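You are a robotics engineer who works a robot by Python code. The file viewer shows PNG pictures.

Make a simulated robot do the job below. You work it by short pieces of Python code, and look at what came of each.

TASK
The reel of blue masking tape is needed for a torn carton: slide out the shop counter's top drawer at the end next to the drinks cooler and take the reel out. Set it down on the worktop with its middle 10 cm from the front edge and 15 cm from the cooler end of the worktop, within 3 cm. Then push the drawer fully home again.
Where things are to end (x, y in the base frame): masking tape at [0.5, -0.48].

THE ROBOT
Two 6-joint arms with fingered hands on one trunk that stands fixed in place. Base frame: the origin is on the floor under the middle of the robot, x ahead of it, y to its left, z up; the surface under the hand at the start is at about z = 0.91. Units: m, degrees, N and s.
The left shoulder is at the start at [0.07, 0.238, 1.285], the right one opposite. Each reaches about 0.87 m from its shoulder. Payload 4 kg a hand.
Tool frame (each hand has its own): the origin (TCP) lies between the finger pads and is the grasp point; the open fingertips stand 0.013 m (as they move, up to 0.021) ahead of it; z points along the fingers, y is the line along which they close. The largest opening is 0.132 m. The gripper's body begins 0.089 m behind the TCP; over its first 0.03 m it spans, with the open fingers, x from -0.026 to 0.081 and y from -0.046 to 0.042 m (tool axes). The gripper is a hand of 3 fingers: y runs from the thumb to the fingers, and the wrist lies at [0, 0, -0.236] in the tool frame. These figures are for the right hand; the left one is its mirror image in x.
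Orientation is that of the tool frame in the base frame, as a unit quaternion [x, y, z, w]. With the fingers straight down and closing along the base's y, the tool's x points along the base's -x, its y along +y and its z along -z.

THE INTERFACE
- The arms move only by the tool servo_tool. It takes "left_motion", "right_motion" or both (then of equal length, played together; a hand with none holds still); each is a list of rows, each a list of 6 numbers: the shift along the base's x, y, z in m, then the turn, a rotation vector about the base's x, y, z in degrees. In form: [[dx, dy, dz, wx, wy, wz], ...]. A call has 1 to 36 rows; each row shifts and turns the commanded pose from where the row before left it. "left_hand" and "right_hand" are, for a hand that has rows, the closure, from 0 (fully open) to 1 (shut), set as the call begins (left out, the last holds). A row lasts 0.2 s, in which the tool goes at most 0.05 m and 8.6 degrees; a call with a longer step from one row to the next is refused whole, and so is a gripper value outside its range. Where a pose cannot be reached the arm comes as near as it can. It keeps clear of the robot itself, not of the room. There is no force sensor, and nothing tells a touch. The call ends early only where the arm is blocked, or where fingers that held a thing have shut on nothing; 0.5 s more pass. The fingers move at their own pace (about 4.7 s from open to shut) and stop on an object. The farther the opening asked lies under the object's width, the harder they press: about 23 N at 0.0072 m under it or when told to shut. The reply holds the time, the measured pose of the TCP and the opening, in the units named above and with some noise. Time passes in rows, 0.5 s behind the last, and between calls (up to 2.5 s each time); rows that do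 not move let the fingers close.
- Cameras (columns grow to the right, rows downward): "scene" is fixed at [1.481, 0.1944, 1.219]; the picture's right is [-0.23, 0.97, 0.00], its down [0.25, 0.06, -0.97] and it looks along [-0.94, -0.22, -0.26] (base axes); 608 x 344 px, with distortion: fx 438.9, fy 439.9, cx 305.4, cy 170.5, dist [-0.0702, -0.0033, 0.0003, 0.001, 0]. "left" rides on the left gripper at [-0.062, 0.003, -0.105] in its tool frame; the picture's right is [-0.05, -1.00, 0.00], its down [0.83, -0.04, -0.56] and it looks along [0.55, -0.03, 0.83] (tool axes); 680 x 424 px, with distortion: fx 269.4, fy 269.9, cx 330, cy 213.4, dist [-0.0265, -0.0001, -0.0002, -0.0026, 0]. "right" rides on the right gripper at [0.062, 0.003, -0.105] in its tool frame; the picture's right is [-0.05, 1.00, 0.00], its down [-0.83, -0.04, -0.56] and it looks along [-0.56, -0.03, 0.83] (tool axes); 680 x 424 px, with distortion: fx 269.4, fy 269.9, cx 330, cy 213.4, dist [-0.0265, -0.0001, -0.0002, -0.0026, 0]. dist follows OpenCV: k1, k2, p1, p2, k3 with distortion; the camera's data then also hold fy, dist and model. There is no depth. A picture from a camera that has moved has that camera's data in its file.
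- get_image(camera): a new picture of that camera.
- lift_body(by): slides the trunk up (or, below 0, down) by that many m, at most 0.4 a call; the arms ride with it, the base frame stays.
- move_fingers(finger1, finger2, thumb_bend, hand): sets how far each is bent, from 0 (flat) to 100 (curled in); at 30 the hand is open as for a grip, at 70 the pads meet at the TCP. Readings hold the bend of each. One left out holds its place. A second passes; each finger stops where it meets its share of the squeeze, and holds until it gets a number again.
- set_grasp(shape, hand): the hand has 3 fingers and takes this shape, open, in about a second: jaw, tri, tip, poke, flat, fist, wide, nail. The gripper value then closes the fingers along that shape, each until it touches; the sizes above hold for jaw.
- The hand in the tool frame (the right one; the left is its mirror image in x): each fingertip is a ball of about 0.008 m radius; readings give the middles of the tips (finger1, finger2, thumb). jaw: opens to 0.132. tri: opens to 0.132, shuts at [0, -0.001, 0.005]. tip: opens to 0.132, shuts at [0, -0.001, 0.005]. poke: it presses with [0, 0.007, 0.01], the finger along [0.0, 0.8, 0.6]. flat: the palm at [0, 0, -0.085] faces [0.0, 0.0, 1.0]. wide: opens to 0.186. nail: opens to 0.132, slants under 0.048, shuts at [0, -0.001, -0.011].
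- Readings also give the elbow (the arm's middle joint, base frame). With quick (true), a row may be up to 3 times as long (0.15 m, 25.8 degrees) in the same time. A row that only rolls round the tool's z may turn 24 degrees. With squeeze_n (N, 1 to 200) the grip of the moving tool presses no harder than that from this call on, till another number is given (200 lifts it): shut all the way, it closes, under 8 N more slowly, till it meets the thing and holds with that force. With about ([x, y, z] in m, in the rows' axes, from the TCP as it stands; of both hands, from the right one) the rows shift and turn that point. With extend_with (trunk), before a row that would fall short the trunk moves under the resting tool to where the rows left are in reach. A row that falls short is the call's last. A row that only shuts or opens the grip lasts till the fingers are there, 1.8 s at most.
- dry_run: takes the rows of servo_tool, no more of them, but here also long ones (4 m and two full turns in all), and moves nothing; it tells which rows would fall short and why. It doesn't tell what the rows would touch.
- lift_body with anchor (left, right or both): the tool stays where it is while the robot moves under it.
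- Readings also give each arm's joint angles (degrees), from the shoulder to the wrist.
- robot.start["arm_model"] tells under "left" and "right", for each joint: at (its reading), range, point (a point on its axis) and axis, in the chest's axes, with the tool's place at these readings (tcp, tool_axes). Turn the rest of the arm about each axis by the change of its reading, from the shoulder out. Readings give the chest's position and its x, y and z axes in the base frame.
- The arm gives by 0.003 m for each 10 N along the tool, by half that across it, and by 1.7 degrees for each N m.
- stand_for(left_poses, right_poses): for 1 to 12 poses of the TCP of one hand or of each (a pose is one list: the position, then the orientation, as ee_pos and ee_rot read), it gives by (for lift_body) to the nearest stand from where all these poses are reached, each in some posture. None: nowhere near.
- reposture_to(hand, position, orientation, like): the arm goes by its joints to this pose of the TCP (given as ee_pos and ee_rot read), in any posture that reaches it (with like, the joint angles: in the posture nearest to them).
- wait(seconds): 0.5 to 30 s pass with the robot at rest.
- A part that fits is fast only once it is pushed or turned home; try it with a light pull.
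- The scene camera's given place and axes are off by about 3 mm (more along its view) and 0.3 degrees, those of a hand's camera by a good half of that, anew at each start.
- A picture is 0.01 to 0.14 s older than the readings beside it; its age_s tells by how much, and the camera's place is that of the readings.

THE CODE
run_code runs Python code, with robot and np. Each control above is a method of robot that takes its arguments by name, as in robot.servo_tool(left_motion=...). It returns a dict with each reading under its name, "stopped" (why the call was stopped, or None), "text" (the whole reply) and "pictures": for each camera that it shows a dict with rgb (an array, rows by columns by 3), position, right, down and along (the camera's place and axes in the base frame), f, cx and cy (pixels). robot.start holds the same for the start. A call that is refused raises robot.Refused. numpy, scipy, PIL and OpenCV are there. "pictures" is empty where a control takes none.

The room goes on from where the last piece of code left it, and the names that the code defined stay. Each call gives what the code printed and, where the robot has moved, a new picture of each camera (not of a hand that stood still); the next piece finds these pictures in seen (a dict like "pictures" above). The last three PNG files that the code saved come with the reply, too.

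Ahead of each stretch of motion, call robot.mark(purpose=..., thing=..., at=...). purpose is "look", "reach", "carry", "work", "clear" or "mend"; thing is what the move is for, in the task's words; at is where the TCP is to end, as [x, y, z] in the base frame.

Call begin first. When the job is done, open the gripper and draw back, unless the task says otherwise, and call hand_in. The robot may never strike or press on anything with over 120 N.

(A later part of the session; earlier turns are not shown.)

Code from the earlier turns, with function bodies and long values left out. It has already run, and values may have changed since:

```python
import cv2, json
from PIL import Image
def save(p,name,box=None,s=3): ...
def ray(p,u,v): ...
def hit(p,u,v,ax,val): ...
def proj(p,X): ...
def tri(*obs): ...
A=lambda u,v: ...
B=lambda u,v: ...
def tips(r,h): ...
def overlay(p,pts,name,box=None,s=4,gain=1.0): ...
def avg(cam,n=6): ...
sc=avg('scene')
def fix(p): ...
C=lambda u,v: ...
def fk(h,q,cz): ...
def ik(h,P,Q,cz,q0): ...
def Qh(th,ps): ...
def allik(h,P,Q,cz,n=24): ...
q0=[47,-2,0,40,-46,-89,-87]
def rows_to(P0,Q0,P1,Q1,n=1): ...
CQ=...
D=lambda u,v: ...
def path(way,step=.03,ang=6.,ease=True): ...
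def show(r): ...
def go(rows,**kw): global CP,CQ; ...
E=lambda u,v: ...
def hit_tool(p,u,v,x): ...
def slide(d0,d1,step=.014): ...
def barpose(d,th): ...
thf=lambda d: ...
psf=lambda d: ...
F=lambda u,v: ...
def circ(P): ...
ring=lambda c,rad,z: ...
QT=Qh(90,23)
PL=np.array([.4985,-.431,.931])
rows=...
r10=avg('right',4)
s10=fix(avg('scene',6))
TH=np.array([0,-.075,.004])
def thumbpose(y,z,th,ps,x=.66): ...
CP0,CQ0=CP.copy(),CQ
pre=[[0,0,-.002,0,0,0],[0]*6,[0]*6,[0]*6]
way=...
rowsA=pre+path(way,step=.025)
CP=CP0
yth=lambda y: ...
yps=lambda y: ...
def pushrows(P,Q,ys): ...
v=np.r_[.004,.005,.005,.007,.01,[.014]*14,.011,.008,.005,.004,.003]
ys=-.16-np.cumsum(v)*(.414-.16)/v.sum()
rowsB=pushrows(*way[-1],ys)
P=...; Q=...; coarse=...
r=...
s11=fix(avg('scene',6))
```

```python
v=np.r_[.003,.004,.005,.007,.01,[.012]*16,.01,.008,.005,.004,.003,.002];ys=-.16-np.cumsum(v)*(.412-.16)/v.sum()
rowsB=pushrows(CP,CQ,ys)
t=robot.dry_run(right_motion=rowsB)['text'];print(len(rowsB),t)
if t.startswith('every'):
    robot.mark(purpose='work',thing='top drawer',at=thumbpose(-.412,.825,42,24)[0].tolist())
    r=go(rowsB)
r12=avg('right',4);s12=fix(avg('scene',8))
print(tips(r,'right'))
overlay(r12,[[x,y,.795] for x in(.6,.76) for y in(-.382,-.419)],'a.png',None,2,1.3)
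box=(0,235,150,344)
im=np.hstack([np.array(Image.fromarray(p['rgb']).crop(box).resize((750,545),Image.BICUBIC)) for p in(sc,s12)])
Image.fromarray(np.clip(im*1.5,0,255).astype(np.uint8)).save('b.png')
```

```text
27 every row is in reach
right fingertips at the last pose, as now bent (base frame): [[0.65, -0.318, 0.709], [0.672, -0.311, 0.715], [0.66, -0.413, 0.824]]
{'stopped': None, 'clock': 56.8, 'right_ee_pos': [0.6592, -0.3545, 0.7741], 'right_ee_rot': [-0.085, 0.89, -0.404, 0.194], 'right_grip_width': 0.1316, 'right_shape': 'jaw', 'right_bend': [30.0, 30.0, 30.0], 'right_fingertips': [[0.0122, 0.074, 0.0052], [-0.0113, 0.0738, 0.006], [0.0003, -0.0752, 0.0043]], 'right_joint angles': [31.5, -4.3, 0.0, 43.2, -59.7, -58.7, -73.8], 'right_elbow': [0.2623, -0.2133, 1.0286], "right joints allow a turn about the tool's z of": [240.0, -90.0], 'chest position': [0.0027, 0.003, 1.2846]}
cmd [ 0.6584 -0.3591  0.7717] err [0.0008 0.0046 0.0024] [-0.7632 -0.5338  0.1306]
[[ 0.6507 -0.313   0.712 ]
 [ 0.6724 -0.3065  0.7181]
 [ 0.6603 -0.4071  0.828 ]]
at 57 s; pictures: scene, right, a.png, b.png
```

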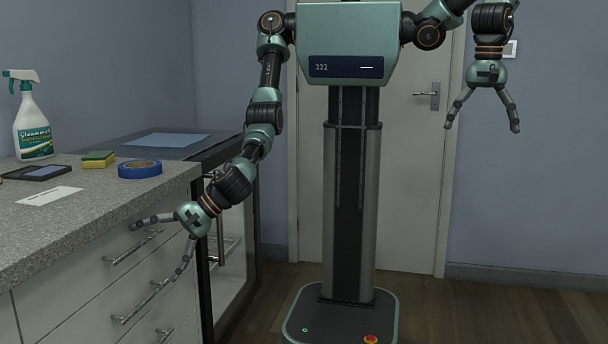

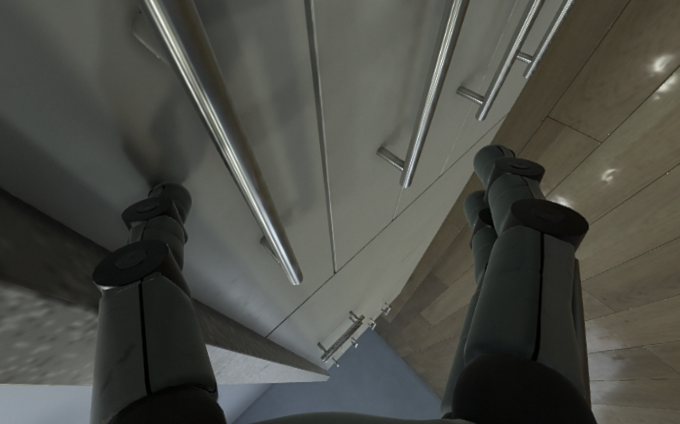

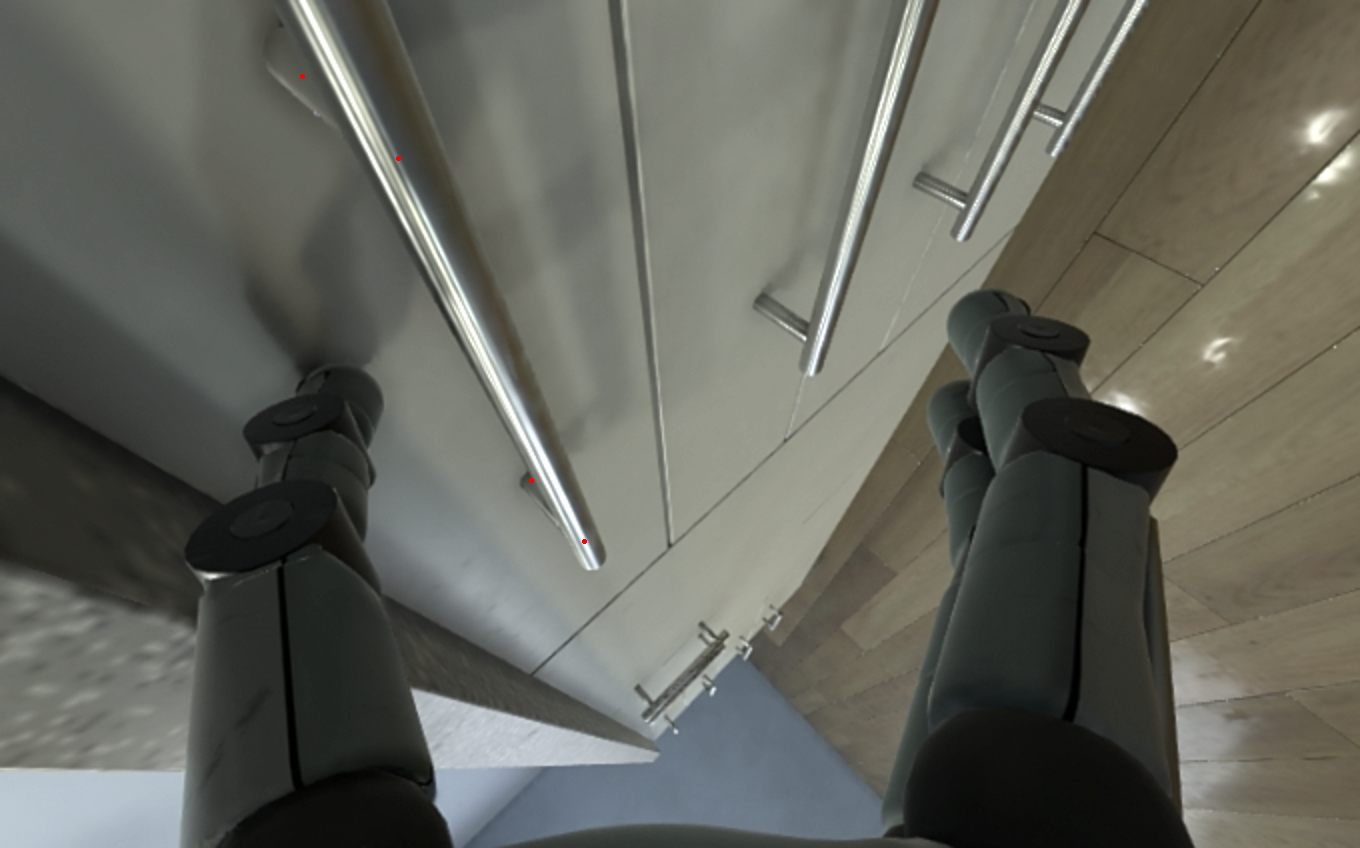

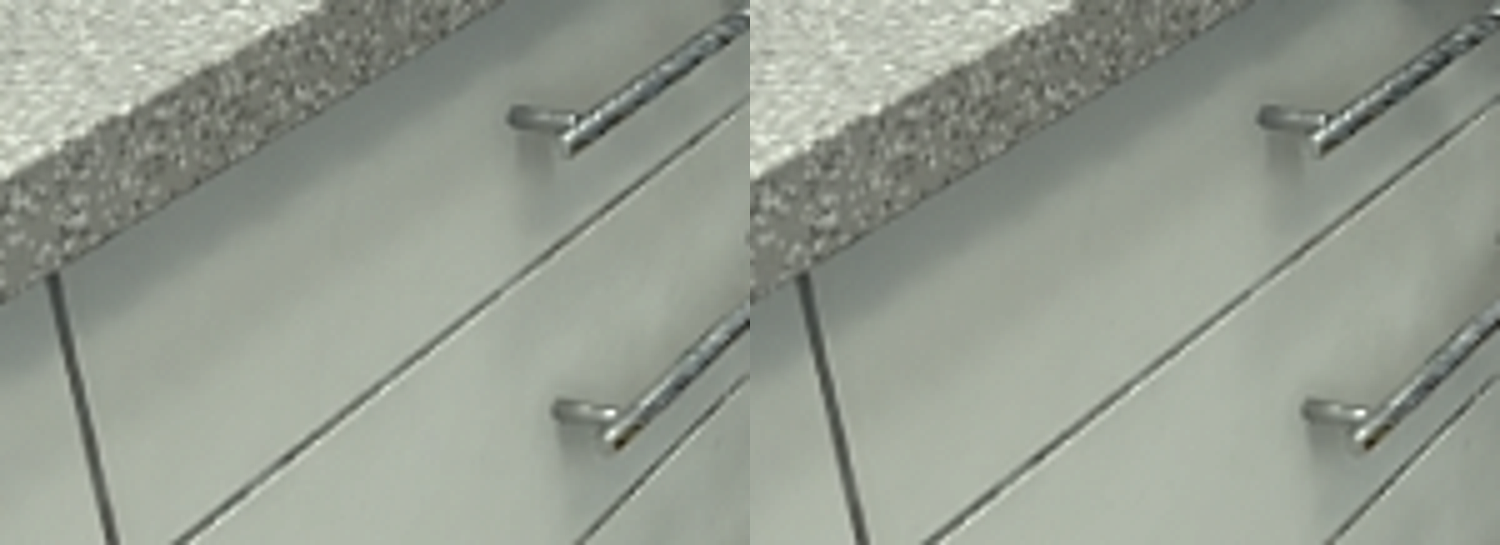

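```python
w=[thumbpose(-.37,.833,44,23.5),thumbpose(-.29,.885,58,17)]
rows=path(w,step=.022)
t=robot.dry_run(right_motion=rows)['text'];print(len(rows),t)
if t.startswith('every'):
    robot.mark(purpose='clear',thing='top drawer',at=w[-1][0].tolist())
    r=go(rows)
s13=fix(avg('scene',8))
box=(0,60,270,344)
im=np.hstack([np.array(Image.fromarray(p['rgb']).crop(box).resize((810,852),Image.BICUBIC)) for p in(sc,s13)])
Image.fromarray(np.clip(im*1.4,0,255).astype(np.uint8)).save('b.png')
g=lambda p:cv2.cvtColor(p['rgb'][222:270,96:168],cv2.COLOR_RGB2GRAY).astype(np.float32)
print('handle shift px',cv2.phaseCorrelate(g(sc),g(s13)))
overlay(s13,ring([.5,-.48],.056,.935),'a.png',(100,145,210,195),10,1.4)
```

```text
10 every row is in reach
right fingertips at the last pose, as now bent (base frame): [[0.649, -0.167, 0.801], [0.672, -0.164, 0.806], [0.66, -0.291, 0.884]]
{'stopped': None, 'clock': 59.2, 'right_ee_pos': [0.6581, -0.227, 0.8488], 'right_ee_rot': [-0.041, 0.95, -0.274, 0.147], 'right_grip_width': 0.1317, 'right_shape': 'jaw', 'right_bend': [30.0, 30.0, 28.0], 'right_fingertips': [[0.0122, 0.074, 0.0052], [-0.0113, 0.0738, 0.006], [-0.0003, -0.0746, 0.0048]], 'right_joint angles': [34.8, -14.8, 0.0, 58.7, -45.5, -80.2, -85.7], 'right_elbow': [0.272, -0.1536, 1.0489], "right joints allow a turn about the tool's z of": [250.0, -80.0], 'chest position': [0.0035, 0.0012, 1.2835]}
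cmd [ 0.6588 -0.2244  0.8485] err [-0.0007 -0.0026  0.0003] [-0.1546 -0.5453  0.1623]
handle shift px ((-0.09969669089614541, 0.056810417230131804), 0.8544220958870871)
at 59 s; pictures: scene, right, b.png, a.png
```

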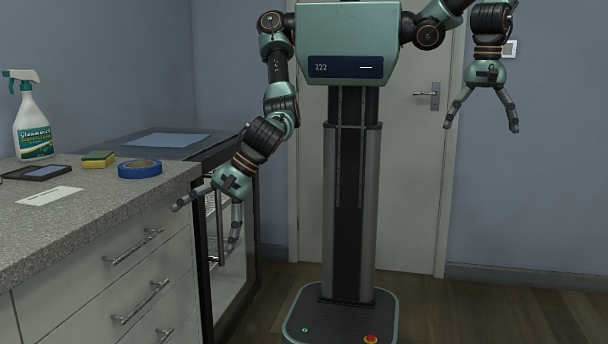

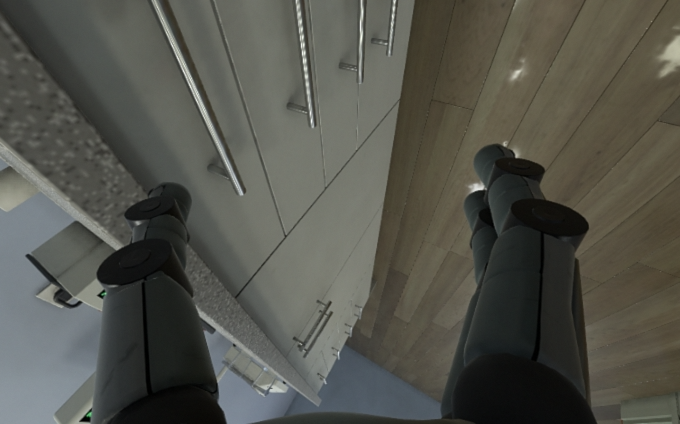

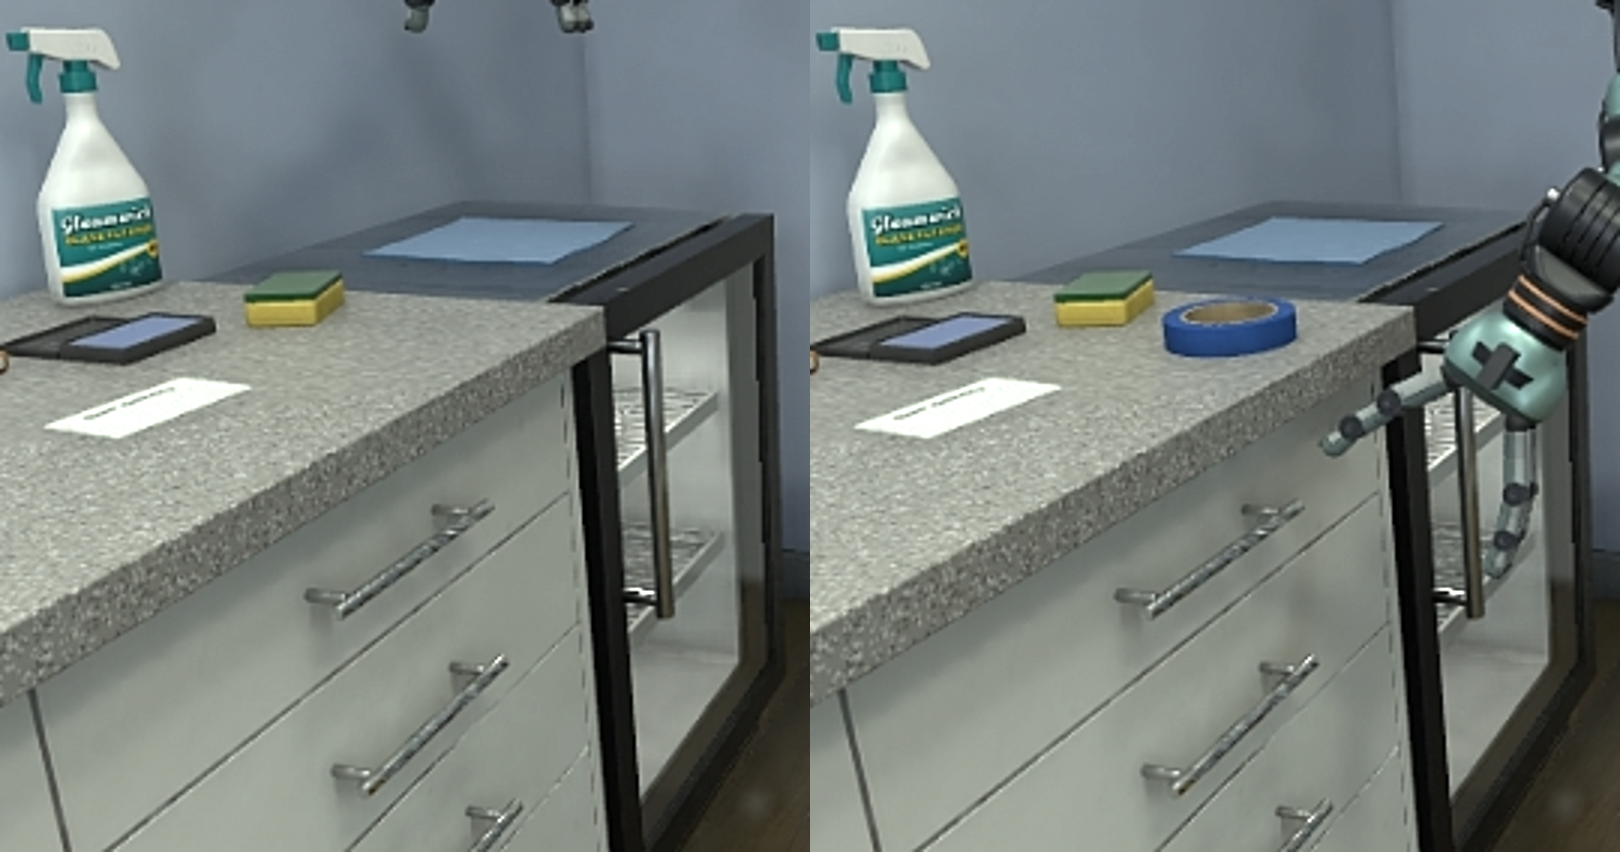

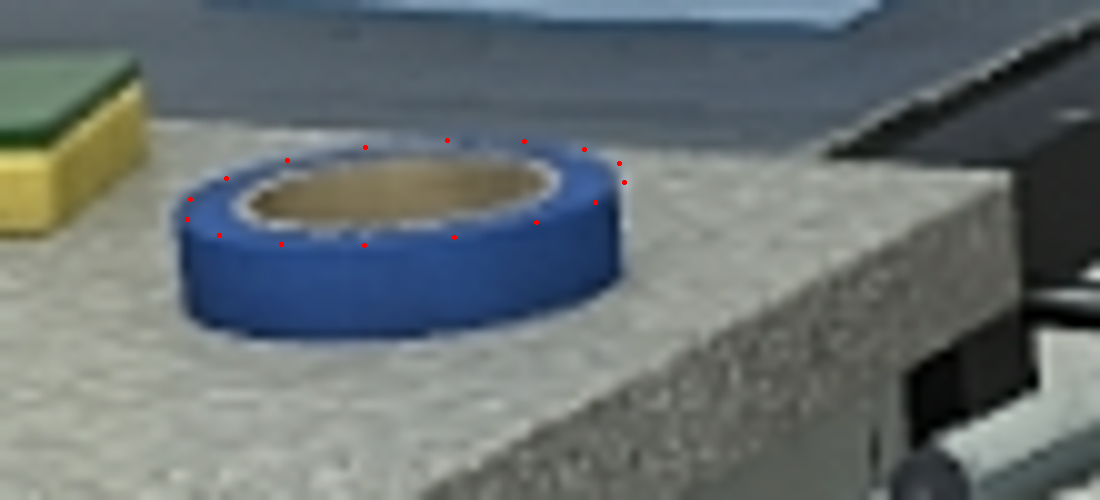

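Request:
hand_in()

```text
Handed in.
```

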